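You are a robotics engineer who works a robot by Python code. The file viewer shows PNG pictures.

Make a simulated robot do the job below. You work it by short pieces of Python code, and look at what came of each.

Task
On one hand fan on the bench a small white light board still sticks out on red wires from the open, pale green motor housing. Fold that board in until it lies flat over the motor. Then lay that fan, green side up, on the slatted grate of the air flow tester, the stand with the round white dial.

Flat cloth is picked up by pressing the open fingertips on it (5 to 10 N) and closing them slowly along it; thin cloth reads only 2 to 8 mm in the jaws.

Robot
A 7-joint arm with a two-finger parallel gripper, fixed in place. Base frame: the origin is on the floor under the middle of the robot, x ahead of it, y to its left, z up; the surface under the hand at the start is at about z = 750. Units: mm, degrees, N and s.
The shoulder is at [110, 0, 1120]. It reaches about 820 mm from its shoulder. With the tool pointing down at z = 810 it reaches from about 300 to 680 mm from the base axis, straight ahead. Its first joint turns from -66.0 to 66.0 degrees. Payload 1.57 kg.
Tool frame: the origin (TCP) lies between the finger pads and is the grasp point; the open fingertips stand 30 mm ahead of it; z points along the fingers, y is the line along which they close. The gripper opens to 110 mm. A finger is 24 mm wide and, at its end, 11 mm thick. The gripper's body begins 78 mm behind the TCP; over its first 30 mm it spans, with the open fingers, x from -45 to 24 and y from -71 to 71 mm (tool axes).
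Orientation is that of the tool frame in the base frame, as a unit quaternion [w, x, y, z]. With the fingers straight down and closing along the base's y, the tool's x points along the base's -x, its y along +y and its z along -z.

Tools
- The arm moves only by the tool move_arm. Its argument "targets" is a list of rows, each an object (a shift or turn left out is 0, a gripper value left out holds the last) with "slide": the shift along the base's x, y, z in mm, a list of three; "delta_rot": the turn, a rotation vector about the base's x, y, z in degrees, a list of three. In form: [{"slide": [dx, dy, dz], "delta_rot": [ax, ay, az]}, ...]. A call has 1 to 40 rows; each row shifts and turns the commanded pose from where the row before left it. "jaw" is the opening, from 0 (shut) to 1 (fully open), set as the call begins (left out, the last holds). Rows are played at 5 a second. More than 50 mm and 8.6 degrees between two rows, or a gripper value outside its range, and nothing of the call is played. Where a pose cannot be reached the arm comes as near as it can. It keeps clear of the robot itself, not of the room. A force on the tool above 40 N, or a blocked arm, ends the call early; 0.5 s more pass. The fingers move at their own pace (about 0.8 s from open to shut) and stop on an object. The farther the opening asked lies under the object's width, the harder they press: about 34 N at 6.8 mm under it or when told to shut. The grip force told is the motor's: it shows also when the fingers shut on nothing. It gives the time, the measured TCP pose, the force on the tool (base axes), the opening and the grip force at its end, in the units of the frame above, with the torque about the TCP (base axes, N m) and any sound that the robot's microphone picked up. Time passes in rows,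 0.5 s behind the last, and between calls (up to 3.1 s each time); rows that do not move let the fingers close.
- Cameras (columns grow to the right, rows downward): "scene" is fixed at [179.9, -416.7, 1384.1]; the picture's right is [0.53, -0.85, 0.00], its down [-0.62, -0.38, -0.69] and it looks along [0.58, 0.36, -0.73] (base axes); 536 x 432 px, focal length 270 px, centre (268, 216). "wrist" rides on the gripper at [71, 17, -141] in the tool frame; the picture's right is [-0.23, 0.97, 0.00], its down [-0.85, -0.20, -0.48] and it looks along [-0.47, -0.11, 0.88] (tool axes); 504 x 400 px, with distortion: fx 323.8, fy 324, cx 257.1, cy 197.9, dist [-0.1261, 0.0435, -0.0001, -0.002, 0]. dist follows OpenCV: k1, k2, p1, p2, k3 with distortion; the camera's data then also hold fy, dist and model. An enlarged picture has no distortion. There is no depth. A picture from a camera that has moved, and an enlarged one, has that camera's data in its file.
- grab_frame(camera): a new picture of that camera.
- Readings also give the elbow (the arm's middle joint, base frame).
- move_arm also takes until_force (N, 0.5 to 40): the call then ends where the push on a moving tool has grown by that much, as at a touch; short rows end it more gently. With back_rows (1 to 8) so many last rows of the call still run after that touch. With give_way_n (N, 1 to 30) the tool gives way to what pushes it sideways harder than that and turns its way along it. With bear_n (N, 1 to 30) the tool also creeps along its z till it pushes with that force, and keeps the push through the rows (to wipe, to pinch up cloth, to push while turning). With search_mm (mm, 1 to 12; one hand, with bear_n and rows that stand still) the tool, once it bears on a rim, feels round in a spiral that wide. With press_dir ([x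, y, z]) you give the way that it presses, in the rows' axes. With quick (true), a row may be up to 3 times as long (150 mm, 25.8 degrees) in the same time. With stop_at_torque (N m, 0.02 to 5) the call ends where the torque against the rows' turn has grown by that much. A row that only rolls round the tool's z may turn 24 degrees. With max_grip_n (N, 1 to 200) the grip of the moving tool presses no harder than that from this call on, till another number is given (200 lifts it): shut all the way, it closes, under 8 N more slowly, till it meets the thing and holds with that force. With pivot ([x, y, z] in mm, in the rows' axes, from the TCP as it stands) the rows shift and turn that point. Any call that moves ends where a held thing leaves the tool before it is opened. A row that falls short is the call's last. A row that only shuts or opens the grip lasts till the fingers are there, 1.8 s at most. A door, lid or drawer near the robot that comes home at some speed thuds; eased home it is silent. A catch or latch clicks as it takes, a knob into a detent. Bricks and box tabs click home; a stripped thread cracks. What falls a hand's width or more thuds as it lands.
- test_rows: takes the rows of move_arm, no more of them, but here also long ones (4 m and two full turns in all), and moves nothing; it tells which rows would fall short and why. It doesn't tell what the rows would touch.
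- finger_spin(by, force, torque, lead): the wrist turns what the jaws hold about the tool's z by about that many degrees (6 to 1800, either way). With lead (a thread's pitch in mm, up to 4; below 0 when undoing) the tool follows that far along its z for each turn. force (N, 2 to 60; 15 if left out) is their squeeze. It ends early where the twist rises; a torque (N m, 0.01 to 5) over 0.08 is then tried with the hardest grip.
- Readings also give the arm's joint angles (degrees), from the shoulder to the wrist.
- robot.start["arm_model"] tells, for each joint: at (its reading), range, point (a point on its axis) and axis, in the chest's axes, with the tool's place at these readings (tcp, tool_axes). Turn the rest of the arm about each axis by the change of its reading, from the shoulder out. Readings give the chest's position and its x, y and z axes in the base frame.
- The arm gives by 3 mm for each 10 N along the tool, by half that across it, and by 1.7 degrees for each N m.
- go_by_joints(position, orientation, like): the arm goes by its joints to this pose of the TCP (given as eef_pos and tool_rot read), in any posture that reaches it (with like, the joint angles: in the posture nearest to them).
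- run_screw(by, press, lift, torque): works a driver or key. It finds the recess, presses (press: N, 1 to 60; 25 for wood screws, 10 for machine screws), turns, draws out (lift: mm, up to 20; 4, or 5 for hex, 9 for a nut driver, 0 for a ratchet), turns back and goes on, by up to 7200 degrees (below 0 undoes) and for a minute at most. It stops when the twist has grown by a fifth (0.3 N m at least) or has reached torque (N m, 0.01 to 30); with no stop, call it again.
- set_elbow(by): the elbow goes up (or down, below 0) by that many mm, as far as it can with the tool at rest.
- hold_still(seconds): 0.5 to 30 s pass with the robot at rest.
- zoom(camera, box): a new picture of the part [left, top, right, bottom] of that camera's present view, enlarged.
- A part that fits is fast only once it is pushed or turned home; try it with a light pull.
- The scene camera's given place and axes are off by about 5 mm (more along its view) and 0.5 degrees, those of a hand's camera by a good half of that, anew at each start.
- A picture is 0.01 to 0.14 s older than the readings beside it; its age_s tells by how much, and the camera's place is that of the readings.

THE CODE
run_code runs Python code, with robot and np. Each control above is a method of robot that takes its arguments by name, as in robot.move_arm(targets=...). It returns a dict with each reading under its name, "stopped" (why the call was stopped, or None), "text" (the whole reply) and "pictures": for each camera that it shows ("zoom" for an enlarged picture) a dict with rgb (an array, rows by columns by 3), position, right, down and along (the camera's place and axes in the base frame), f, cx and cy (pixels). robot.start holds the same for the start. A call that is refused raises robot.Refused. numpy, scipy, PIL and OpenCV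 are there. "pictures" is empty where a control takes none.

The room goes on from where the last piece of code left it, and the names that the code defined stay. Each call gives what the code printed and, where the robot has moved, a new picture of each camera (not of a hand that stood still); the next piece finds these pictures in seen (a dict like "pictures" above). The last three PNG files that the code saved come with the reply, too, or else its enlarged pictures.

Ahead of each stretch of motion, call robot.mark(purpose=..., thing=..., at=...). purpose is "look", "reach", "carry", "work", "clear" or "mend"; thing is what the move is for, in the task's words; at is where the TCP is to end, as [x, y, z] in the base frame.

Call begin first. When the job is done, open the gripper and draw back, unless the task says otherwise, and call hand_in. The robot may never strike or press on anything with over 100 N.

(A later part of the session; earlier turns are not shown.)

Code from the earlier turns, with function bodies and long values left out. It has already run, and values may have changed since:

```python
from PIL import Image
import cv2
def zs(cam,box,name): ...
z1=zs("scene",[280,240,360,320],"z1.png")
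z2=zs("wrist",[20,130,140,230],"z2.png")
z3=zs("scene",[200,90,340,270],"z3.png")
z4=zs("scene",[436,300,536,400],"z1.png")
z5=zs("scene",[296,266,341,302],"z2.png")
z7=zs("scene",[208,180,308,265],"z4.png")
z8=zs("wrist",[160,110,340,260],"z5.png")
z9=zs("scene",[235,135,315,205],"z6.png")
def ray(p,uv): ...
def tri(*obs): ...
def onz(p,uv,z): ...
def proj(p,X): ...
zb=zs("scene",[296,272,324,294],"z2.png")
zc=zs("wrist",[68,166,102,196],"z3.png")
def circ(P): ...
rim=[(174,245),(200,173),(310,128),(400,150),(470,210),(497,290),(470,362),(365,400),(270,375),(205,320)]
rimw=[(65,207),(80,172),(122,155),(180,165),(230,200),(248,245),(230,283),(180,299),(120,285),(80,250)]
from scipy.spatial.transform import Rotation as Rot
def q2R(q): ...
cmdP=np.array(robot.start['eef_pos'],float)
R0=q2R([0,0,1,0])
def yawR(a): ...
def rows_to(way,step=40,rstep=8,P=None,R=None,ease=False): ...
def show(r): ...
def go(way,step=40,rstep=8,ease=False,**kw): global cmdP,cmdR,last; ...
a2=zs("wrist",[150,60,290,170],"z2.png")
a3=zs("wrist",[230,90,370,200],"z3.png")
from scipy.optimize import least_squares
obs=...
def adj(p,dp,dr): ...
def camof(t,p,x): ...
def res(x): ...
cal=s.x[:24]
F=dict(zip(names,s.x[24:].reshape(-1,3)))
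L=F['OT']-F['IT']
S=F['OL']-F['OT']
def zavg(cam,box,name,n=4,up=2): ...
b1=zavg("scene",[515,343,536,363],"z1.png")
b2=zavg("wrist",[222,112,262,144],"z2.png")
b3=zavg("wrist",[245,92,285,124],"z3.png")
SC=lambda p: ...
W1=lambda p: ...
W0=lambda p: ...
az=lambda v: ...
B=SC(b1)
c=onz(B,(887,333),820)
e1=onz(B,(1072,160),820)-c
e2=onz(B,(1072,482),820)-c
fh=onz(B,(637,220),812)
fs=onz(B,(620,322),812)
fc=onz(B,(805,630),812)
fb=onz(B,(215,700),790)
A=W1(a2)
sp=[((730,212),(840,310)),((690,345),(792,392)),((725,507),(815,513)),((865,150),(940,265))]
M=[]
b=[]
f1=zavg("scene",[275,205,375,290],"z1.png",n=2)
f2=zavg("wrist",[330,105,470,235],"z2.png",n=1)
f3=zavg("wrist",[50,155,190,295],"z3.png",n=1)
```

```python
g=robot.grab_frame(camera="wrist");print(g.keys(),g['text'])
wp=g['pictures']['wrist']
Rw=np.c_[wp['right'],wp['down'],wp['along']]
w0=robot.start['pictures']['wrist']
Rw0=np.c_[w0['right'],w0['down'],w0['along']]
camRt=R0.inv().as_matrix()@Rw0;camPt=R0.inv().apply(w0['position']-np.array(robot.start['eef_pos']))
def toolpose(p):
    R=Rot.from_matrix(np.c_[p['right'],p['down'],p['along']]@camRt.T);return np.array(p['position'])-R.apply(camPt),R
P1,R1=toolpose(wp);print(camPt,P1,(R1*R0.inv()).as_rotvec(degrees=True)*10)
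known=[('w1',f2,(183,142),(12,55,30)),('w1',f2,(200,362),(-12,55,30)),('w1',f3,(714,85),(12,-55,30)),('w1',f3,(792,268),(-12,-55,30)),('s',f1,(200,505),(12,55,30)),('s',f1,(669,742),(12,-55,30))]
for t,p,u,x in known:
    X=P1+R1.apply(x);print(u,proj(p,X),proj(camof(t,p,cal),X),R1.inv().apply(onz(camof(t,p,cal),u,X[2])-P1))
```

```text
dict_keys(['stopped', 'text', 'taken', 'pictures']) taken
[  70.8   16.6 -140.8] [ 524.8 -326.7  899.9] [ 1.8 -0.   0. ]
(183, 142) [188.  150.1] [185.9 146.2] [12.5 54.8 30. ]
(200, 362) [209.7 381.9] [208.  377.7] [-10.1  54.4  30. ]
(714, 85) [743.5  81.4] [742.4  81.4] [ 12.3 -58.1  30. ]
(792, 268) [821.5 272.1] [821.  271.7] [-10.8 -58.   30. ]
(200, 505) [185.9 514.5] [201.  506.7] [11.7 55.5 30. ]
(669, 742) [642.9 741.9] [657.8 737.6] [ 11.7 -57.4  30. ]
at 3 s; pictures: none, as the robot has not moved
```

```python
un=lambda v:np.array(v,float)/np.linalg.norm(v)
root=np.array([519.2,-340.4,812.8]);L0=un(L);N0=un(np.cross(L,S));S0=np.cross(N0,L0)
Q0=(F['IT']+F['OL'])/2
Lf=np.array([np.cos(np.radians(256)),np.sin(np.radians(256)),0])
ax=un(np.cross(N0-[0,0,1],L0-Lf));print(ax*100)
HC=np.array([506.7,-363.5]);hd=np.array([np.cos(np.radians(54)),np.sin(np.radians(54))]);hn=np.array([-hd[1],hd[0]])
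def board(th):
    R=Rot.from_rotvec(ax*th,degrees=True);return root+R.apply(Q0-root),R.apply(L0),R.apply(S0),R.apply(N0)
def facepts(th):
    Q,l,s_,n_=board(th);return np.array([Q+a*l+b*s_ for a in np.linspace(-11,11,23) for b in np.linspace(-7.5,7.5,16)])
def plan(th):
    Q,l,s_,n_=board(th)
    yaw=np.interp(th,[0,30,60,90,120],[-68,-88,-108,-121,-126]);R=yawR(yaw)
    K=Q+np.array([0,0,np.interp(th,[0,100,150],[-3,-3,0])])
    K=K+np.interp(th,[170,230],[0,10])*np.array([0,-1,0])
    P=K-R.apply([-11,11.5,30])
    d=un([n_[0],n_[1],max(0,n_[2])]);fp=facepts(th)
    for k in range(200):
        t=R.inv().apply(fp-P)
        if not((abs(t[:,0])<11)&(abs(t[:,1])<11.5)&(t[:,2]<30)).any():break
        P=P+0.1*d
    return P,yaw,k*.1
for th in range(0,231,10):
    P,yaw,k=plan(th);R=yawR(yaw)
    tip=P+R.apply([[x,y,30] for x in np.linspace(-12,12,9) for y in np.linspace(-12,12,9)])
    rr=np.linalg.norm(tip[:,:2]-HC,axis=1)
    ch=np.hypot(np.maximum(rr-31.8,0),np.maximum(tip[:,2]-815,0)).min()
    cg=np.hypot(np.maximum(abs((tip[:,:2]-HC)@hn)-18,0),np.maximum(tip[:,2]-790,0)).min()
    print(th,board(th)[0],np.round(board(th)[3]*100),P,round(yaw),round(k,1),'housing',round(ch,1),'handle',round(cg,1))
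```

```text
[ 76.2 -20.8 -61.3]
0 [ 509.7 -318.5  792.7] [-93. -37.  -3.] [ 494.7 -312.7  819.7] -68 0.3 housing 7.8 handle 5.1
10 [ 512.9 -315.2  795.6] [-96. -26. -10.] [ 498.1 -307.8  822.6] -75 0.9 housing 12.2 handle 5.5
20 [ 516.3 -312.6  798.9] [-98. -14. -17.] [ 501.9 -303.7  825.9] -81 1.4 housing 16.1 handle 7.2
30 [ 519.9 -310.9  802.7] [-98.  -1. -21.] [ 506.3 -300.3  829.7] -88 1.7 housing 19.4 handle 10.1
40 [ 523.4 -310.1  806.8] [-96.  12. -24.] [ 510.9 -297.9  833.8] -95 1.9 housing 21.9 handle 13.8
50 [ 526.7 -310.2  811. ] [-93.  26. -25.] [ 515.8 -296.6  838. ] -101 1.9 housing 23.6 handle 18.0
60 [ 529.9 -311.2  815.3] [-89.  39. -24.] [ 520.6 -296.4  842.3] -108 1.9 housing 24.3 handle 22.3
70 [ 532.8 -313.1  819.6] [-83.  51. -21.] [ 524.9 -297.7  846.6] -112 1.7 housing 24.0 handle 26.6
80 [ 535.2 -315.9  823.5] [-77.  62. -17.] [ 528.9 -300.1  850.5] -117 1.3 housing 23.5 handle 30.5
90 [ 537.2 -319.4  827.2] [-69.  72. -10.] [ 532.5 -303.5  854.2] -121 0.8 housing 22.9 handle 34.2
100 [ 538.7 -323.5  830.4] [-61.  79.  -3.] [ 534.8 -307.9  857.4] -123 0.2 housing 22.0 handle 37.4
110 [ 539.5 -328.2  833.1] [-52.  85.   6.] [ 536.2 -312.6  860.7] -124 0.0 housing 21.6 handle 40.7
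120 [ 539.8 -333.2  835.1] [-43.  89.  16.] [ 536.9 -317.5  863.3] -126 0.1 housing 21.5 handle 43.3
130 [ 539.4 -338.5  836.5] [-34.  90.  27.] [ 536.6 -322.8  865.3] -126 0.0 housing 21.3 handle 45.3
140 [ 538.5 -343.8  837.1] [-26.  89.  38.] [ 535.6 -328.1  866.5] -126 0.0 housing 21.6 handle 46.5
150 [ 537. -349.  837.] [-18.  86.  48.] [ 534.1 -333.4  867. ] -126 0.0 housing 22.0 handle 47.0
160 [ 534.9 -354.   836.1] [-11.  80.  59.] [ 532.1 -338.3  866.1] -126 0.0 housing 21.1 handle 46.1
170 [ 532.4 -358.5  834.5] [-5. 72. 69.] [ 529.5 -342.9  864.5] -126 0.0 housing 19.5 handle 44.5
180 [ 529.5 -362.5  832.3] [-1. 63. 78.] [ 526.6 -348.   863. ] -126 0.9 housing 18.0 handle 43.0
190 [ 526.3 -365.9  829.4] [ 2. 52. 85.] [ 523.5 -352.9  860.5] -126 1.3 housing 15.5 handle 40.5
200 [ 522.9 -368.4  826. ] [ 4. 40. 92.] [ 520.1 -357.   857.7] -126 1.8 housing 12.7 handle 37.7
210 [ 519.3 -370.1  822.2] [ 4. 27. 96.] [ 516.6 -360.7  853.9] -126 1.7 housing 8.9 handle 33.9
220 [ 515.8 -371.   818.2] [ 3. 13. 99.] [ 513.  -363.5  849.2] -126 1.0 housing 4.2 handle 29.2
230 [ 512.5 -370.8  813.9] [ -0.  -0. 100.] [ 509.6 -365.2  844. ] -126 0.1 housing 0.0 handle 24.0
at 3 s; pictures: none, as the robot has not moved
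```

```python
OFF=np.array([0,2.5,0])
def bez(ctrl,n,ease=True):
    ctrl=np.array(ctrl,float);out=[]
    for t in np.linspace(0,1,n+1)[1:]:
        if ease:t=3*t*t-2*t**3
        c=ctrl.copy()
        while len(c)>1:c=c[:-1]*(1-t)+c[1:]*t
        out.append(c[0])
    return out
Pp=plan(0)[0]+6*N0+OFF
pts=bez([cmdP,Pp+[5,2,75],Pp+[-2,3,55],Pp],15)
yaws=np.interp(np.arange(1,16),[0,1,9,10,15],[0,-3,-65,-68,-68])
way=[(p,yawR(y)) for p,y in zip(pts,yaws)]
print(robot.test_rows(targets=rows_to(way+[(plan(t)[0],yawR(plan(t)[1])) for t in range(10,231,10)])[0])['text'])
robot.mark(purpose="reach",thing="light board of the hand fan",at=Pp.tolist())
r=go(way,jaw=0)
```

```text
every row is in reach
{'stopped': None, 'time': 6.1, 'eef_pos': [489.5, -313.2, 817.4], 'tool_rot': [0.001, 0.559, 0.829, 0.001], 'ft_force': [0.3, 0.3, 0.4], 'ft_torque': [-0.01, 0.02, 0.04], 'grip_width': 0.1, 'grip_force': 26.5, 'joint angles': [28.7, 67.8, -11.0, 72.9, 15.8, 40.7, 22.9]}
at 6 s; pictures: scene, wrist
```

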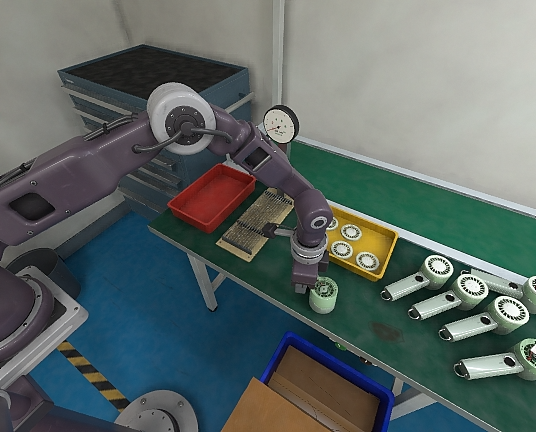

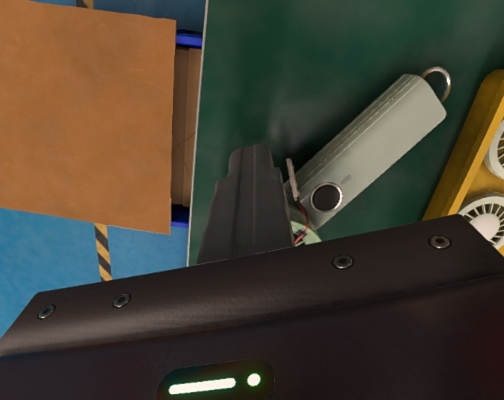

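```python
dPt=R0.inv().apply(cal[6:9]);dRt=R0.inv().apply(cal[9:12])
def WC(p):
    P,R=toolpose(p);return adj(p,R.apply(dPt),R.apply(dRt))
def overlay(p,cam,ths,name):
    im=p['rgb'].copy();q=WC(p) if cam=='wrist' else SC(p)
    for th,col in zip(ths,[(0,255,255),(255,255,0),(255,0,255)]):
        Q,l,s_,n_=board(th)
        uv=np.array([proj(q,Q+a*11*l+b*7.3*s_) for a,b in[(-1,-1),(1,-1),(1,1),(-1,1)]])
        cv2.polylines(im,[np.round(uv).astype(np.int32)],True,col,1,cv2.LINE_AA)
    for X in [root,F['button'],F['led'],F['shaft']]:cv2.circle(im,tuple(np.round(proj(q,X)).astype(int).tolist()),4,(255,128,0),1)
    Image.fromarray(im).save(name)
c1=zavg("wrist",[220,130,380,256],"z1.png",n=1);overlay(c1,'wrist',[0],"z1.png");print(toolpose(c1)[0],cmdP)
```

```text
[ 490.7 -311.9  817.9] [ 489.1 -312.5  819.5]
at 6 s; pictures: z1.png
```

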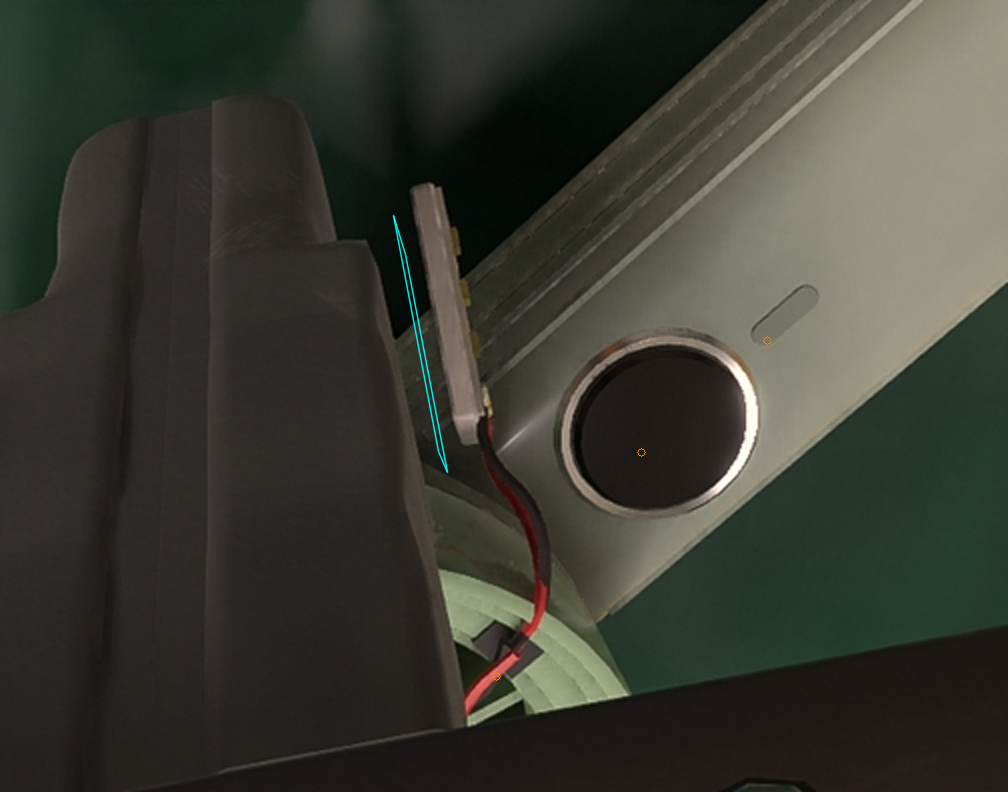

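```python
for k,u in [('button',(659,422)),('led',(785,314)),('OT',(412,186)),('IT',(455,418)),('clip',(507,649))]:obs[k].append(('w2',c1,u))
obs['pivot']=[('s',zb,(383,163)),('w0',zc,(95,327)),('w1',b2,(365,518)),('w2',c1,(513,654))]
del obs['root']
def camof(t,p,x):
    if t=='s':return adj(p,x[0:3],x[3:6])
    P,R=toolpose(p);i={'w0':12,'w1':18,'w2':24}.get(t)
    e=x[i:i+6] if i else np.zeros(6)
    return adj(p,R.apply(x[6:9])+e[:3],R.apply(x[9:12])+e[3:])
names=list(obs);X0=np.array([tri(*[(p,u) for _,p,u in obs[k]])[0] for k in names])
sig=np.array([4,4,5,.4,.4,.4,2.5,2.5,2.5,.3,.3,.3]+[.5,.5,.5,.08,.08,.08]*3+[1.5,1.])
def res(x):
    X=x[32:].reshape(-1,3);r=list(x[:32]/sig)
    for k,P in zip(names,X):
        for t,p,u in obs[k]:
            r+=list((proj(camof(t,p,x),P)-u)/max(0.7,p['f']/1200))
    for t,p,u,xx in known:
        xx=np.array(xx,float);xx[1]+=np.sign(xx[1])*x[30];xx[0]+=np.sign(xx[0])*x[31]
        r+=list((proj(camof(t,p,x),P1+R1.apply(xx))-u)/6)
    return np.array(r)
s=least_squares(res,np.r_[np.zeros(32),X0.ravel()],loss='soft_l1',max_nfev=40)
cal=s.x[:32];print(np.round(cal,2).tolist(),s.cost)
Fo=F;F=dict(zip(names,s.x[32:].reshape(-1,3)))
for k,x0 in zip(names,X0):print(k,F[k],Fo.get(k),[np.round(proj(camof(t,p,cal),F[k])-u,0).tolist() for t,p,u in obs[k]])
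WC=lambda p:camof('w',p,cal)
```

```text
[1.05, 2.46, -2.34, -0.07, 0.12, 0.33, -1.03, 0.22, 2.2, -0.36, -0.33, 0.15, -0.01, 0.06, 0.0, 0.0, -0.01, 0.01, 0.04, 0.24, 0.01, 0.04, -0.01, -0.02, -0.28, -0.11, -0.08, -0.01, 0.02, -0.0, 0.65, -0.66] 12.14753323659678
shaft [ 508.5 -361.7  809.3] [ 506.4 -363.3  811.8] [[0.0, -1.0], [0.0, 0.0], [-0.0, -0.0]]
scrA [ 519.6 -365.1  808.2] [ 517.5 -366.6  810.7] [[-1.0, -0.0], [-0.0, -1.0], [-0.0, 0.0]]
scrB [ 497.5 -358.7  810.2] [ 495.4 -360.2  812.7] [[1.0, -2.0], [0.0, -1.0], [-0.0, 0.0]]
clip [ 521.3 -340.   808.8] [ 519.2 -341.6  811. ] [[-0.0, -0.0], [-0.0, 1.0], [-0.0, -0.0], [0.0, -0.0]]
holeA [ 494.5 -339.6  810.4] [ 492.4 -341.1  812.8] [[-1.0, -3.0], [1.0, -1.0], [-1.0, 0.0]]
holeB [ 535.  -359.6  809.5] [ 532.9 -361.1  811.9] [[-0.0, 2.0], [-0.0, 1.0], [0.0, -0.0]]
button [ 536.2 -326.2  787.2] [ 533.8 -327.7  789.9] [[1.0, 1.0], [2.0, 1.0], [0.0, -1.0], [-0.0, 1.0]]
led [ 545.7 -313.6  785.5] [ 543.5 -315.2  787.4] [[0.0, -2.0], [-1.0, 1.0], [-1.0, -0.0], [-0.0, -1.0]]
OT [ 507.2 -304.7  789.3] [ 504.9 -306.3  791.6] [[1.0, 1.0], [1.0, 2.0], [0.0, 0.0], [-1.0, -0.0]]
IT [ 513.2 -320.8  802.4] [ 511.  -322.4  805.3] [[-4.0, 1.0], [3.0, -3.0], [0.0, -0.0], [1.0, 1.0]]
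OL [ 510.8 -312.9  777.8] [ 508.5 -314.6  780.1] [[-1.0, 0.0], [-0.0, 0.0]]
redin [ 516.7 -356.1  804.3] [ 514.5 -357.7  806.8] [[1.0, 2.0], [-1.0, -0.0], [1.0, 0.0]]
blackend [ 515.8 -321.2  800.9] [ 513.7 -322.7  803.2] [[0.0, 0.0], [-0.0, 0.0], [0.0, -0.0]]
redend [ 518.2 -325.7  793.9] [ 516.  -327.2  796.2] [[1.0, -0.0], [0.0, -0.0]]
ps1 [516.1 -40.5 756.1] [513.7 -42.1 757.3] [[0.0, -0.0], [0.0, -0.0]]
ps2 [ 516.2 -140.4  756.4] [ 513.8 -142.1  757.9] [[0.0, -0.0], [-0.0, -0.0], [-0.0, 0.0]]
pc2 [ 506.4 -149.8  752.2] [ 504.  -151.6  754. ] [[-0.0, 2.0], [-0.0, 0.0], [0.0, 1.0]]
pivot [ 521.2 -338.9  811. ] None [[1.0, -1.0], [-3.0, 1.0], [-0.0, 1.0], [-0.0, -1.0]]
at 6 s; pictures: none, as the robot has not moved
```

```python
root=F['pivot'].copy();L=F['OT']-F['IT'];S=F['OL']-F['OT'];L0=un(L);N0=un(np.cross(L,S));S0=np.cross(N0,L0);Q0=(F['IT']+F['OL'])/2
ax=un(np.cross(N0-[0,0,1],L0-Lf));print(ax*100);HC=np.array([508.8,-361.9])
cmdP=toolpose(c1)[0]
way=[(plan(t)[0],yawR(plan(t)[1])) for t in range(0,71,10)]
robot.mark(purpose="work",thing="light board of the hand fan",at=way[-1][0].tolist())
r=go(way,until_force=4)
c2=zavg("wrist",[220,130,380,256],"z1.png",n=1);overlay(c2,'wrist',[70],"z1.png");print(toolpose(c2)[0],cmdP)
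s2=zavg("scene",[285,250,355,320],"z2.png",n=1);overlay(s2,'scene',[70],"z2.png")
```

```text
[ 76.2 -20.2 -61.6]
{'stopped': None, 'time': 8.6, 'eef_pos': [526.1, -295.7, 845.5], 'tool_rot': [0.0, 0.83, 0.557, -0.002], 'ft_force': [-0.4, 1.2, 1.2], 'ft_torque': [0.01, 0.0, 0.01], 'grip_width': 0.1, 'grip_force': 26.8, 'joint angles': [20.9, 69.3, -21.4, 63.7, 25.6, 51.4, 66.7]}
[ 528.2 -296.7  846.4] [ 527.7 -295.9  844.3]
at 9 s; pictures: scene, wrist, z1.png, z2.png
```

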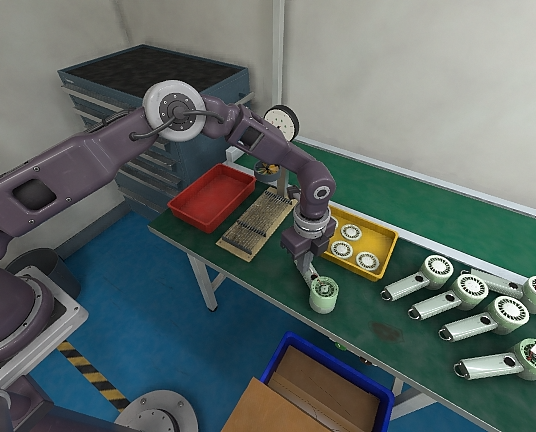

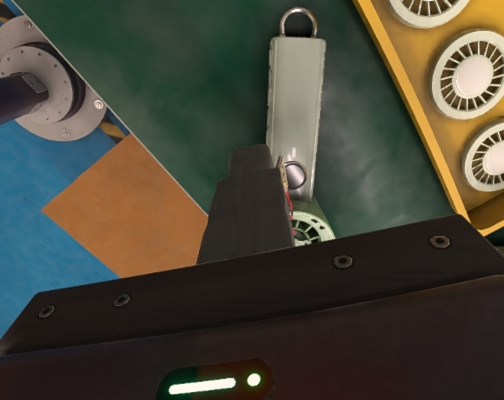

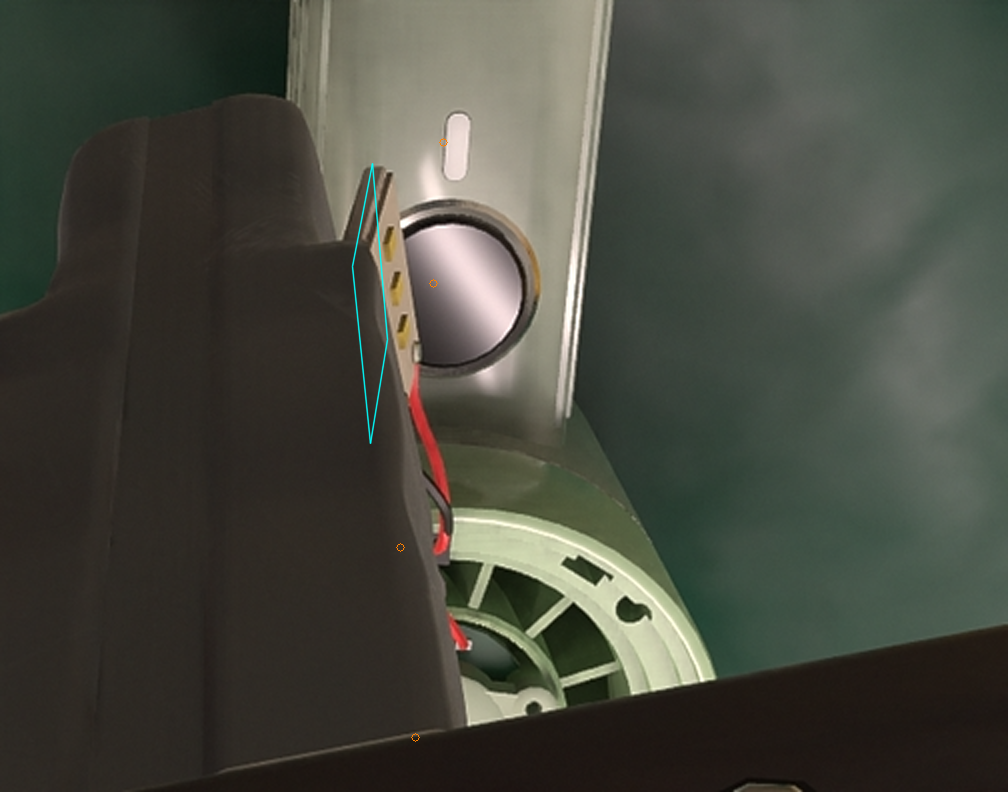

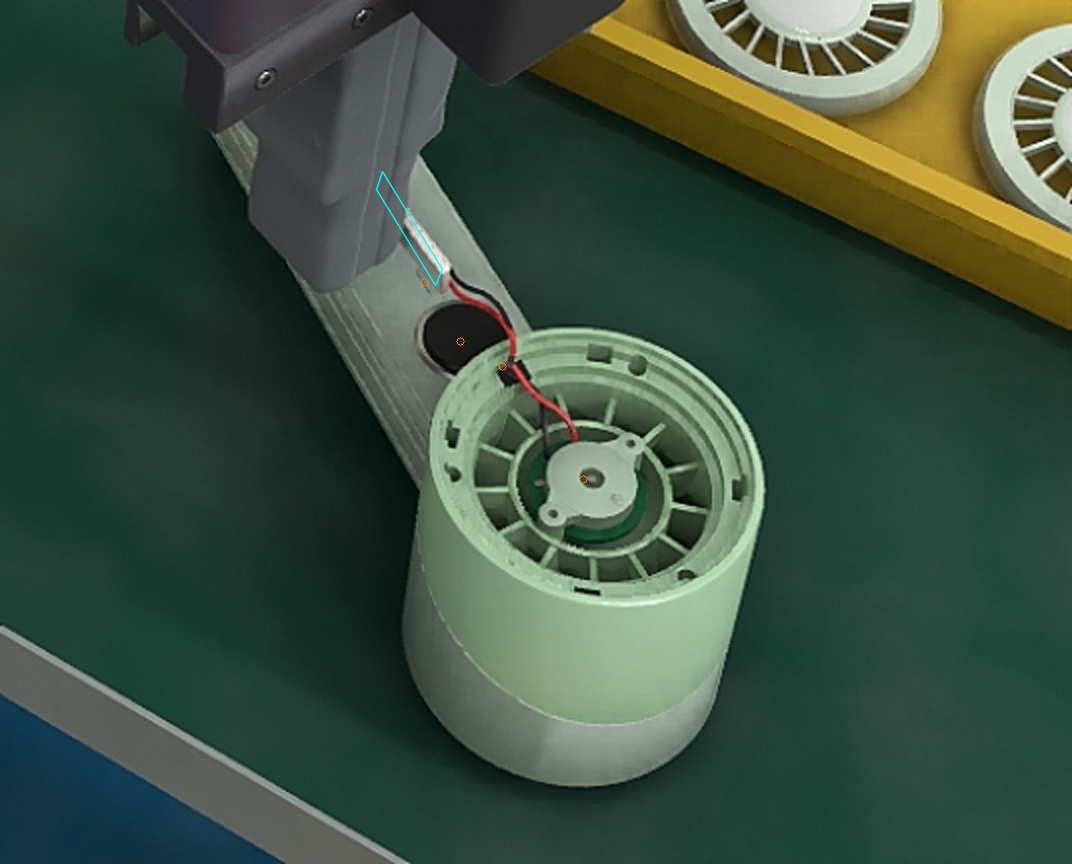

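```python
n1=zavg("scene",[280,240,360,320],"z1.png",n=2,up=1)
ga=cv2.cvtColor(z1['rgb'],cv2.COLOR_RGB2GRAY);gb=cv2.cvtColor(n1['rgb'],cv2.COLOR_RGB2GRAY)
Image.fromarray(cv2.resize(np.dstack([ga,gb,gb])[40:420,100:400],None,fx=3,fy=3,interpolation=cv2.INTER_CUBIC)).save("z1.png")
r=robot.hold_still(seconds=0.5);print(r['text'])
```

```text
time: 9.1
eef_pos: [526.0, -295.7, 845.4]
tool_rot: [0.0, 0.83, 0.558, -0.002]
ft_force: [-0.5, 0.0, 0.4]
mean force: [-0.46, -0.1, 0.27]
ft_torque: [0.03, -0.03, 0.0]
grip_width: 0.1
grip_force: 26.8
joint angles: [20.9, 69.3, -21.4, 63.8, 25.6, 51.3, 66.6]
elbow: [408.2, -127.7, 1216.6]
chest position: [109.9, -0.3, 1119.5]
chest axes: [[1.0, 0.0, 0.0], [0.0, 1.0, 0.0], [0.0, 0.0, 1.0]]
at 9 s; pictures: scene, wrist, z1.png
```

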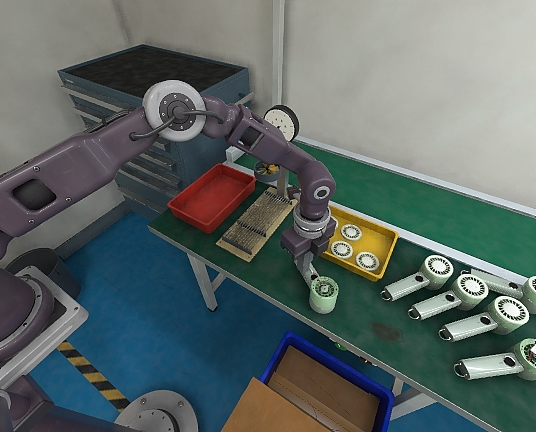

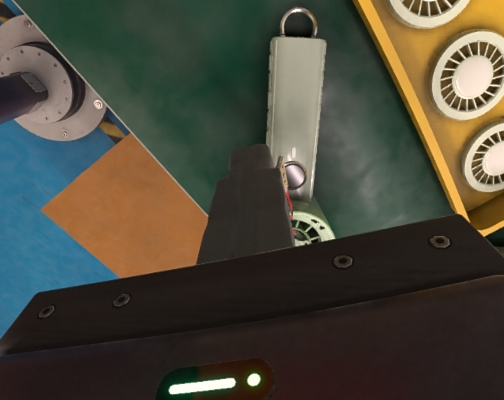

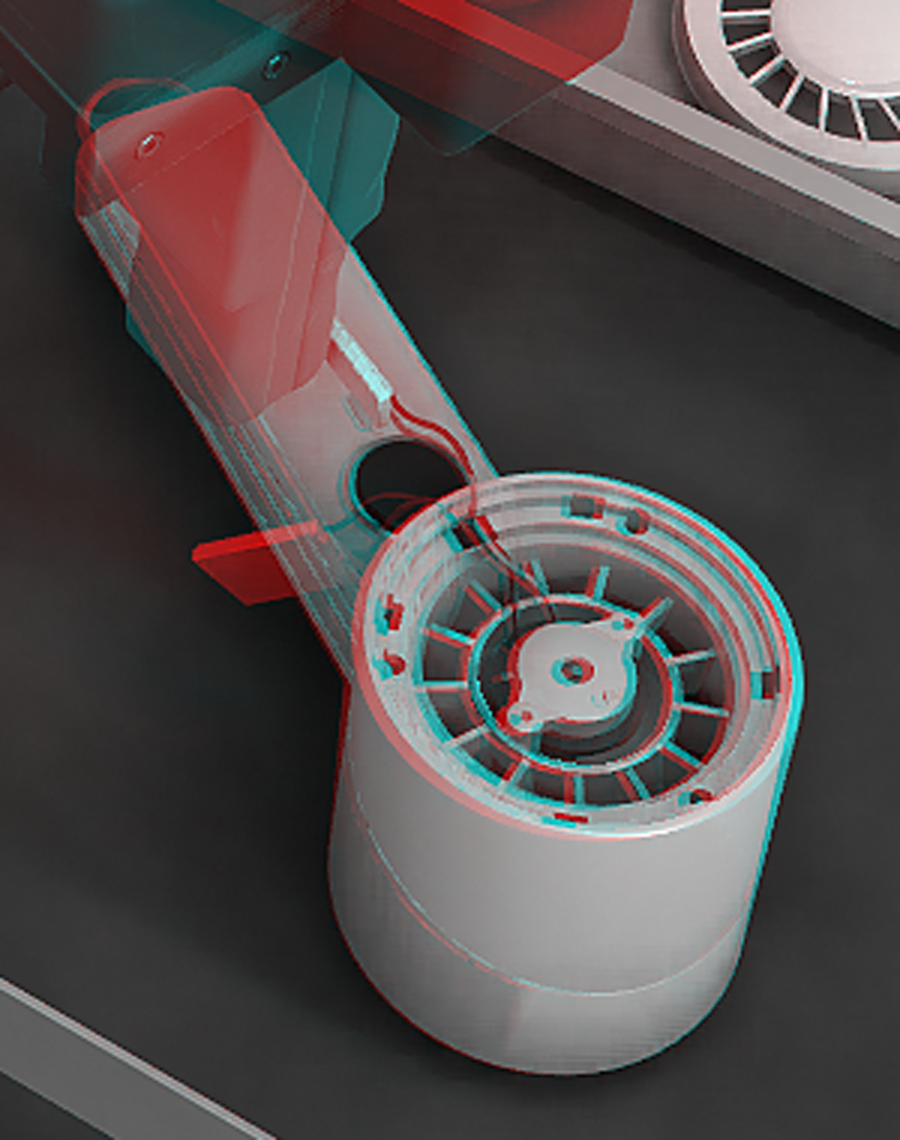

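```python
def drift(t): return np.interp(t,[70,110,170,220],[0,1,1,0])*np.array([-1.5,0.4,0])
way=[(plan(t)[0]+drift(t),yawR(plan(t)[1])) for t in range(80,141,10)]
robot.mark(purpose="work",thing="light board of the hand fan",at=way[-1][0].tolist())
r=go(way,until_force=4)
c3=zavg("wrist",[220,130,380,256],"z1.png",n=1);overlay(c3,'wrist',[140],"z1.png");print(toolpose(c3)[0],cmdP)
s3=zavg("scene",[285,250,355,320],"z2.png",n=1);overlay(s3,'scene',[140],"z2.png")
```

```text
{'stopped': None, 'time': 11.3, 'eef_pos': [535.2, -326.7, 866.5], 'tool_rot': [-0.002, 0.891, 0.454, -0.003], 'ft_force': [0.1, 0.2, -0.7], 'ft_torque': [0.02, -0.06, -0.02], 'grip_width': 0.1, 'grip_force': 26.5, 'joint angles': [24.1, 71.8, -23.6, 51.9, 25.6, 60.7, 80.9]}
[ 536.6 -326.1  865.4] [ 537.3 -326.3  864.5]
at 11 s; pictures: scene, wrist, z1.png, z2.png
```

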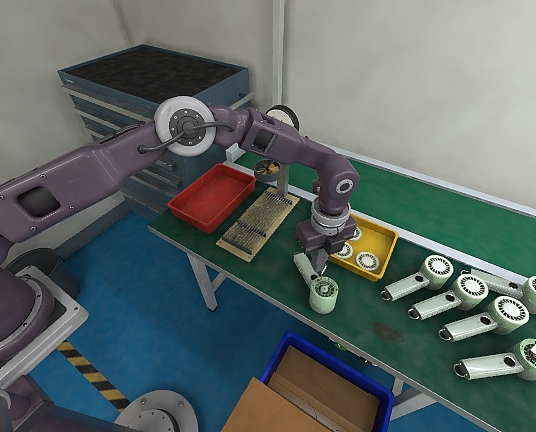

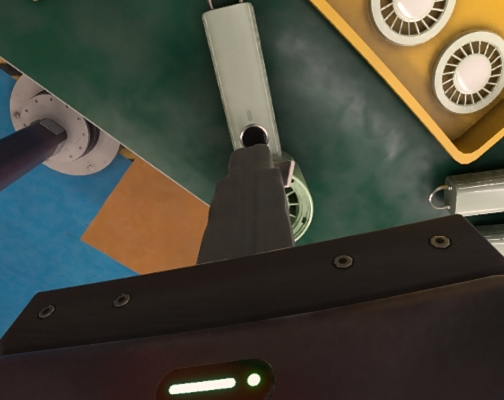

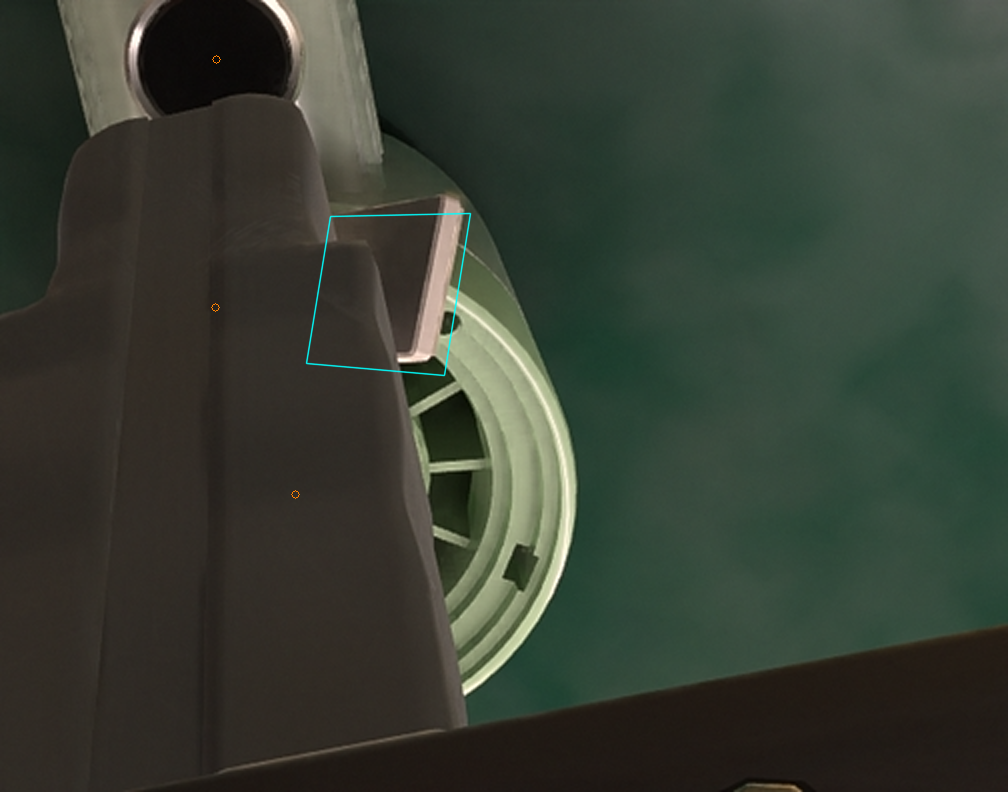

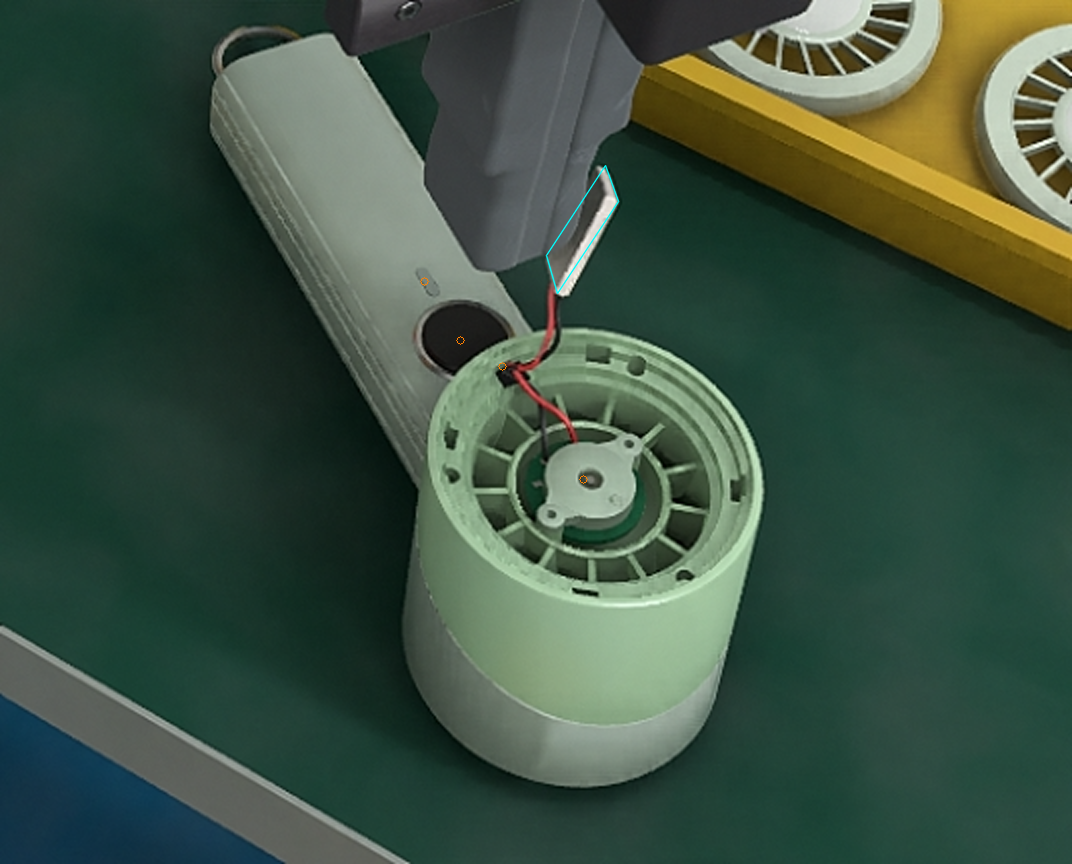

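```python
def onplane(p,uv,X,n):
    o,d=ray(p,uv);return o+d*((np.array(X)-o)@n)/(d@n)
rimA=[(33,225),(60,140),(185,83),(290,125),(340,230),(305,325),(195,377),(80,330)]
def rres(x):
    n=un([x[3],x[4],1]);r=[]
    for p,us in [(SC(z5),rim),(W0(z2),rimw),(W1(a2),rimA)]:
        r+=[np.linalg.norm(onplane(p,u,x[:3],n)-x[:3])-x[5] for u in us]
    return r
sr=least_squares(rres,[508,-362,813,0,0,31]);print(np.round(sr.x,3).tolist(),sr.fun)
fn=un([sr.x[3],sr.x[4],1]);print('tilt',np.degrees(np.arccos(fn[2])),az(fn))
# board now
OT2=tri((WC(c3),(443,197)),(SC(s3),(611,191)));IT2=tri((WC(c3),(415,353)),(SC(s3),(559,289)));print(OT2,IT2)
Rn,e=Rot.align_vectors([OT2[0]-root,IT2[0]-root],[F['OT']-root,F['IT']-root]);print(Rn.as_rotvec(degrees=True),un(Rn.as_rotvec())*100,e)
# folded fan, with the same tilt
t_=np.arccos(fn[2]);h2=np.radians(129.6);n2=np.array([np.sin(t_)*np.cos(h2),np.sin(t_)*np.sin(h2),np.cos(t_)])
B=SC(b1);fc=onz(B,(815,632),811)
for hh in (0,2,4):
    c=onplane(B,(887,333),fc+hh*n2,n2);e1=onplane(B,(1072,160),c,n2)-c;e2=onplane(B,(1072,482),c,n2)-c
    print(hh,np.linalg.norm(c-fc),np.degrees(np.arccos(un(e1)@un(e2))),np.degrees(np.arccos(un(e1)@un(c-fc))))
Lf2=Rot.from_euler('z',54-129.6,degrees=True).apply(un(e1));print(Lf2*100)
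ax2=un(np.cross(N0-fn,L0-Lf2));print(ax2*100)
for a_ in (ax,ax2):
    ths=np.arange(100,260);d=[np.linalg.norm(root+Rot.from_rotvec(a_*t,degrees=True).apply(F['OT']-root)-OT2[0]) for t in ths]
    nn=[Rot.from_rotvec(a_*t,degrees=True).apply(N0)@fn for t in ths];te=ths[np.argmax(nn)]
    print(ths[np.argmin(d)],min(d),te,root+Rot.from_rotvec(a_*te,degrees=True).apply(Q0-root))
```

```text
[509.286, -361.628, 813.579, 0.091, 0.077, 30.939] [ 0.1  0.3  0.1 -0.4 -0.8 -0.2  0.8  0.2 -0.5 -0.7 -0.3  0.2  0.4  0.1
  0.2 -0.   0.   0.3  0.8 -0.1 -0.3 -0.2 -0.1  0.3  0.  -0.6  0.2 -0.1]
tilt 6.792667631678413 40.447066689999964
(array([ 552.5, -342.2,  833.6]), array([1.7, 1.7])) (array([ 534.6, -347.4,  828.3]), array([4.8, 4.8]))
[103.8  18.4 -87. ] [ 75.9  13.5 -63.6] 7.078788102703391
0 21.53922264630039 88.77736552902118 19.546352612964878
2 20.334565738695858 88.7773655290211 22.346513413796462
4 19.381205767556985 88.77736552902073 26.684343564521477
[-23.1 -96.7  10.9]
[ 73.8 -24.4 -63. ]
129 15.76237317072411 222 [ 518.  -370.3  815.1]
128 15.501149488785352 225 [ 515.6 -370.   814.8]
at 11 s; pictures: none, as the robot has not moved
```

```python
OT2=tri((WC(c3),(443,197)),(SC(s3),(611,191)));OL2=tri((WC(c3),(415,353)),(SC(s3),(596,167)));print(OT2,OL2)
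for a_ in (ax,ax2):
    for k,X in (('OT',OT2[0]),('OL',OL2[0])):
        d=[np.linalg.norm(root+Rot.from_rotvec(a_*t,degrees=True).apply(F[k]-root)-X) for t in ths];print(k,ths[np.argmin(d)],round(min(d),1))
way=[(plan(t)[0]+drift(t)+np.interp(t,[150,210],[0,1])*np.array([1.5,-2,0]),yawR(-126)) for t in range(150,211,10)]
way+=[(np.array(p),yawR(-126)) for p in [[517,-364.5,848.8],[515,-366.5,847],[514.5,-367,846],[514.4,-367.1,845],[514.3,-367.2,844],[514.2,-367.3,843]]]
print(np.array([p for p,_ in way]))
robot.mark(purpose="work",thing="light board of the hand fan",at=way[-1][0].tolist())
r=go(way,until_force=3);print(r['text'])
c4=zavg("wrist",[180,100,380,256],"z1.png",n=1);print(toolpose(c4)[0],cmdP)
s4=zavg("scene",[285,250,355,320],"z2.png",n=1)
```

```text
(array([ 552.5, -342.2,  833.6]), array([1.7, 1.7])) (array([ 544.2, -341.7,  852.4]), array([0.2, 0.2]))
OT 129 15.8
OL 144 15.2
OT 128 15.5
OL 144 15.8
[[ 535.8 -331.7  865. ]
 [ 534.  -337.1  864.1]
 [ 531.7 -342.   862.5]
 [ 529.3 -347.7  860.9]
 [ 526.6 -353.1  858.5]
 [ 523.7 -357.8  855.5]
 [ 520.7 -361.9  851.6]
 [ 517.  -364.5  848.8]
 [ 515.  -366.5  847. ]
 [ 514.5 -367.   846. ]
 [ 514.4 -367.1  845. ]
 [ 514.3 -367.2  844. ]
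 [ 514.2 -367.3  843. ]]
{'stopped': "stopped in row 13: the force on the tool changed by as much as was asked; the commanded pose now lies on the row's line, as far along as the tool got", 'time': 14.8, 'eef_pos': [513.5, -365.8, 846.7], 'tool_rot': [-0.001, 0.891, 0.454, -0.002], 'ft_force': [0.4, 0.1, 0.8], 'ft_torque': [0.01, 0.02, -0.04], 'grip_width': 0.1, 'grip_force': 26.5, 'joint angles': [30.1, 75.5, -22.4, 47.2, 24.7, 61.1, 77.4]}
time: 14.8
eef_pos: [513.5, -365.8, 846.7]
tool_rot: [-0.001, 0.891, 0.454, -0.002]
ft_force: [0.4, 0.1, 0.8]
ft_torque: [0.01, 0.02, -0.04]
grip_width: 0.1
grip_force: 26.5
joint angles: [30.1, 75.5, -22.4, 47.2, 24.7, 61.1, 77.4]
elbow: [392.0, -171.6, 1181.0]
joints allow a turn about the tool's z of: [100.0, -290.0]
chest position: [109.9, -0.3, 1119.5]
chest axes: [[1.0, 0.0, 0.0], [0.0, 1.0, 0.0], [0.0, 0.0, 1.0]]
stopped in row 13: the force on the tool changed by as much as was asked; the commanded pose now lies on the row's line, as far along as the tool got
[ 513.  -367.3  847.2] [ 513.5 -365.8  846.7]
at 15 s; pictures: scene, wrist, z1.png, z2.png
```

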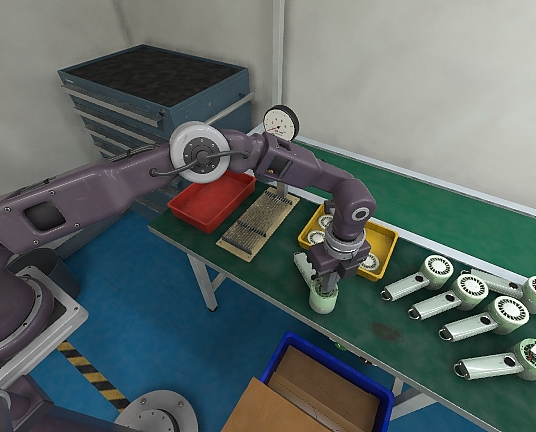

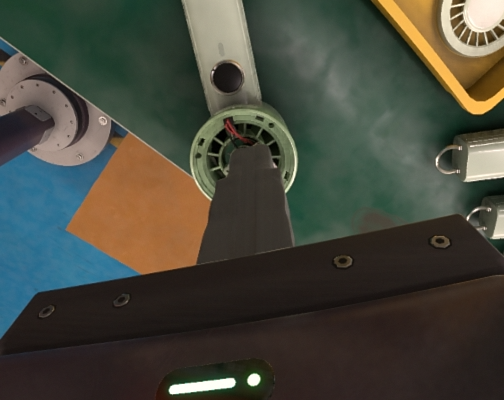

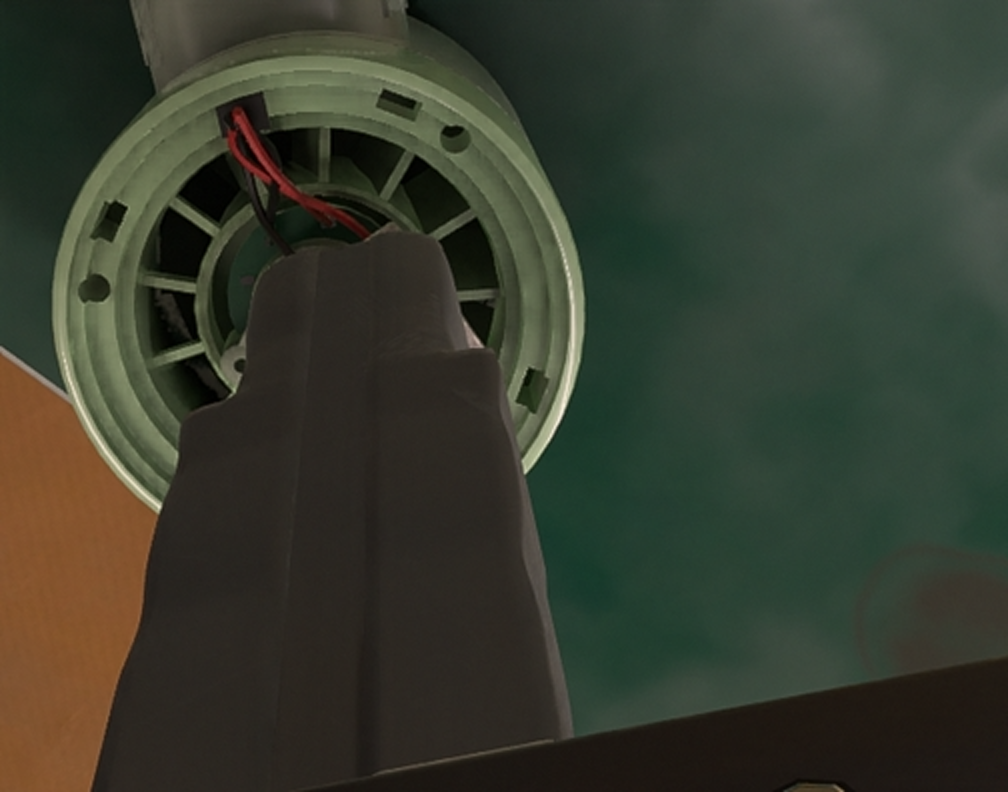

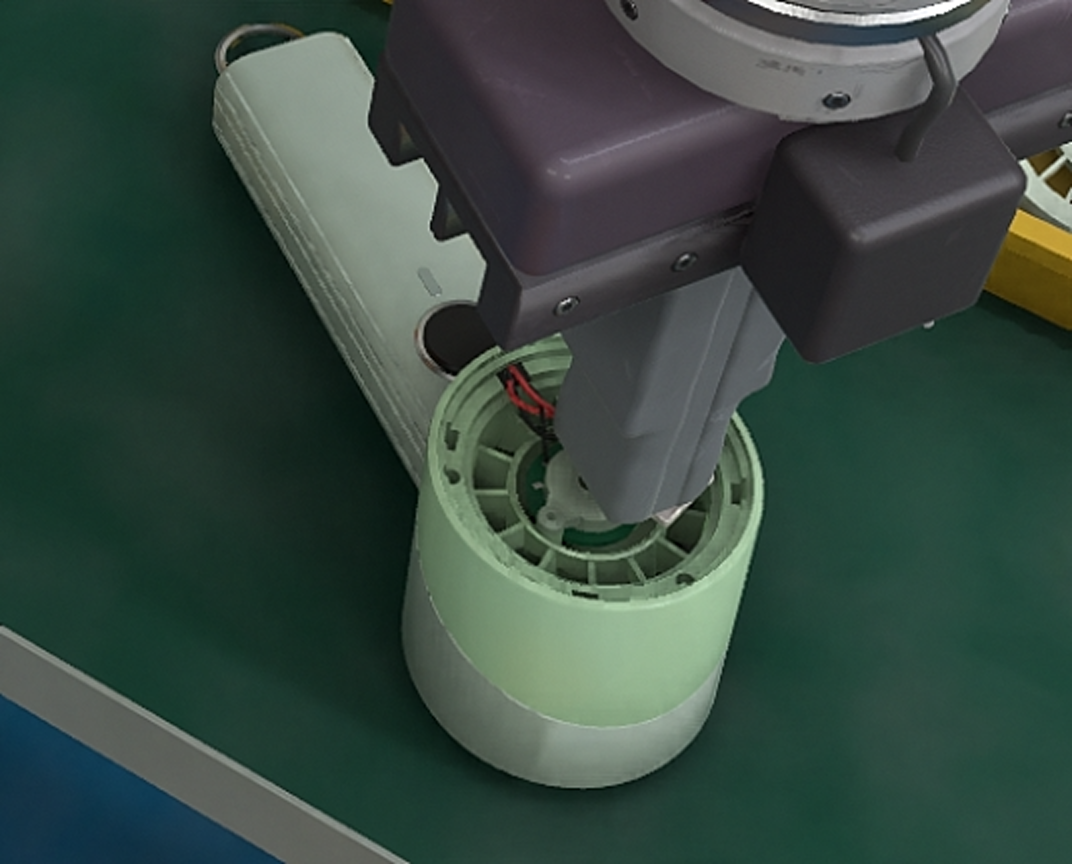

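```python
S7=SC(z7);S9=SC(z9);S3=SC(z3)
print('bar',tri((S7,(83,289)),(W0(z8),(317,68))),tri((S7,(232,366)),(W0(z8),(139,108))))
print('slat ends near',tri((S7,(231,358)),(W0(z8),(145,122))),tri((S7,(90,283)),(W0(z8),(313,83))))
print('mid bar corner',tri((S7,(305,276)),(W1(f2),(848,283))),tri((S7,(309,272)),(W1(f2),(903,337))),tri((S7,(305,276)),(W1(f2),(900,318))),tri((S7,(305,292)),(W1(f2),(848,283))))
for z in (766,770):
    print(z,[onz(S7,u,z) for u in [(90,283),(231,358),(310,52),(436,105)]])
print('plate',[onz(S7,u,755) for u in [(54,322),(225,416),(329,33),(480,96)]])
print('post foot',[onz(S9,u,755) for u in [(281,368),(326,388),(346,365)]])
ring=[(137,200),(160,163),(220,148),(280,165),(306,200),(285,236),(220,251),(160,235)]
for z in (860,880,900,920):print(z,circ([onz(S9,u,z) for u in ring])[:2])
for z in (960,980,1000):print('dial',onz(S3,(289,89),z))
# handle
A3=W1(a3);Xh=F['led']
for u in [(425,232),(370,337),(150,120),(40,218),(450,285)]:
    X=onplane(A3,u,Xh-3*fn,fn);print(X,(X[:2]-HC)@hd,(X[:2]-HC)@hn)
Wn=WC(seen['wrist'])
for u in [(182,0),(243,0),(207,108),(262,100)]:
    X=onplane(Wn,u,Xh-8*fn,fn);print(X,(X[:2]-HC)@hd,(X[:2]-HC)@hn)
print('tray',[onz(SC(robot.start['pictures']['scene']),u,778) for u in [(298,238),(379,279),(323,203)]])
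```

```text
bar (array([524.6, -38.6, 769. ]), array([1.5, 1.5])) (array([ 524.9, -141. ,  768.8]), array([2.2, 2.2]))
slat ends near (array([ 530.6, -138.7,  770.8]), array([0.3, 0.3])) (array([529.5, -41.9, 772.9]), array([0.1, 0.1]))
mid bar corner (array([ 600.7, -142.7,  764.4]), array([4.2, 4.2])) (array([ 604.6, -141.9,  770.7]), array([0.5, 0.5])) (array([ 604. , -139.5,  765.9]), array([0.3, 0.3])) (array([ 602.9, -140.1,  752.6]), array([0.3, 0.3]))
766 [array([533.4, -37.6, 766. ]), array([ 533. , -136.5,  766. ]), array([770.1, -37.8, 766. ]), array([ 769.8, -135. ,  766. ])]
770 [array([531.1, -40.1, 770. ]), array([ 530.7, -138.4,  770. ]), array([766.3, -40.3, 770. ]), array([ 766. , -136.8,  770. ])]
plate [array([506.2, -31.4, 755. ]), array([ 505.9, -150.7,  755. ]), array([804.6, -31.6, 755. ]), array([ 803.5, -150.7,  755. ])]
post foot [array([781.2, -74.9, 755. ]), array([ 780.3, -104.2,  755. ]), array([ 802.6, -104.4,  755. ])]
860 (array([776.1, -38.9]), np.float64(43.928923682749385))
880 (array([753.2, -53.3]), np.float64(42.24506397259925))
900 (array([730.4, -67.7]), np.float64(40.56120426245619))
920 (array([707.6, -82.1]), np.float64(38.87734455231567))
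dial [854.3 -31.5 960. ]
dial [822.4 -49.6 980. ]
dial [ 790.4  -67.8 1000. ]
[ 572.4 -251.5  775.3] 126.70819486958322 13.416947249504439
[ 598.8 -268.   774.2] 128.89529795053966 -17.593812579187198
[ 526.7 -311.9  784.1] 50.9688445843904 14.873633816145839
[ 543.3 -342.1  784.9] 36.35336662367284 -16.26864422026669
[ 589.2 -246.2  773.4] 140.90141419668564 2.947132879460517
[ 550.8 -279.7  774.4] 91.19357485384191 14.284376042197918
[ 573.5 -306.7  774.4] 82.6846458000772 -19.88518996930023
[ 511.6 -328.9  781.8] 28.35494958452688 17.120885877672517
[ 537.8 -352.   781.2] 25.04323840527428 -17.647354155483693
tray [array([ 633.4, -231.5,  778. ]), array([ 625. , -465.5,  778. ]), array([ 803.2, -232.7,  778. ])]
at 15 s; pictures: none, as the robot has not moved
```

```python
def leanR(yaw,lean):
    return Rot.from_euler('z',yaw,degrees=True)*Rot.from_euler('y',-lean,degrees=True)*R0
Rg=leanR(-127,10);print(Rg.apply([0,0,1])*100)
G=np.r_[HC+74*hd-1.5*hn,789.];pre=G-Rg.apply([0,0,75]);print(G,pre)
print(robot.test_rows(targets=rows_to([(pre,Rg),(G,Rg),(G+[0,0,70],Rg),([550,-110,850],leanR(0,10)),([614,-90,810],leanR(0,10))],step=500,rstep=45)[0])['text'])
up=cmdP+[2,3,14]
robot.mark(purpose="clear",thing="light board of the hand fan",at=up.tolist())
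r=go([(cmdP+[0,0,4],None),(up,None)])
robot.mark(purpose="reach",thing="handle of the hand fan",at=pre.tolist())
r=go([(pre,Rg)],step=25,ease=True,jaw=0.62)
c5=zavg("wrist",[150,100,350,260],"z1.png",n=1);print(toolpose(c5)[0],cmdP)
s5=zavg("scene",[296,266,350,316],"z2.png",n=2)
```

```text
[-10.5 -13.9 -98.5]
[ 553.5 -302.9  789. ] [ 561.3 -292.5  862.9]
every row is in reach
{'stopped': None, 'time': 15.6, 'eef_pos': [515.2, -364.2, 859.9], 'tool_rot': [-0.001, 0.892, 0.453, -0.002], 'ft_force': [0.3, -0.7, 0.4], 'ft_torque': [-0.02, 0.0, 0.01], 'grip_width': 0.1, 'grip_force': 26.5, 'joint angles': [29.5, 73.9, -22.6, 47.6, 24.5, 62.2, 77.9]}
{'stopped': None, 'time': 17.4, 'eef_pos': [561.6, -294.4, 863.1], 'tool_rot': [0.04, 0.892, 0.443, -0.074], 'ft_force': [1.0, -1.2, 0.5], 'ft_torque': [0.0, -0.02, -0.02], 'grip_width': 67.9, 'grip_force': 0.0, 'joint angles': [14.1, 74.5, -29.0, 50.8, 21.2, 60.9, 93.0]}
[ 560.6 -294.9  863.4] [ 561.3 -292.5  862.9]
at 17 s; pictures: scene, wrist, z1.png, z2.png
```

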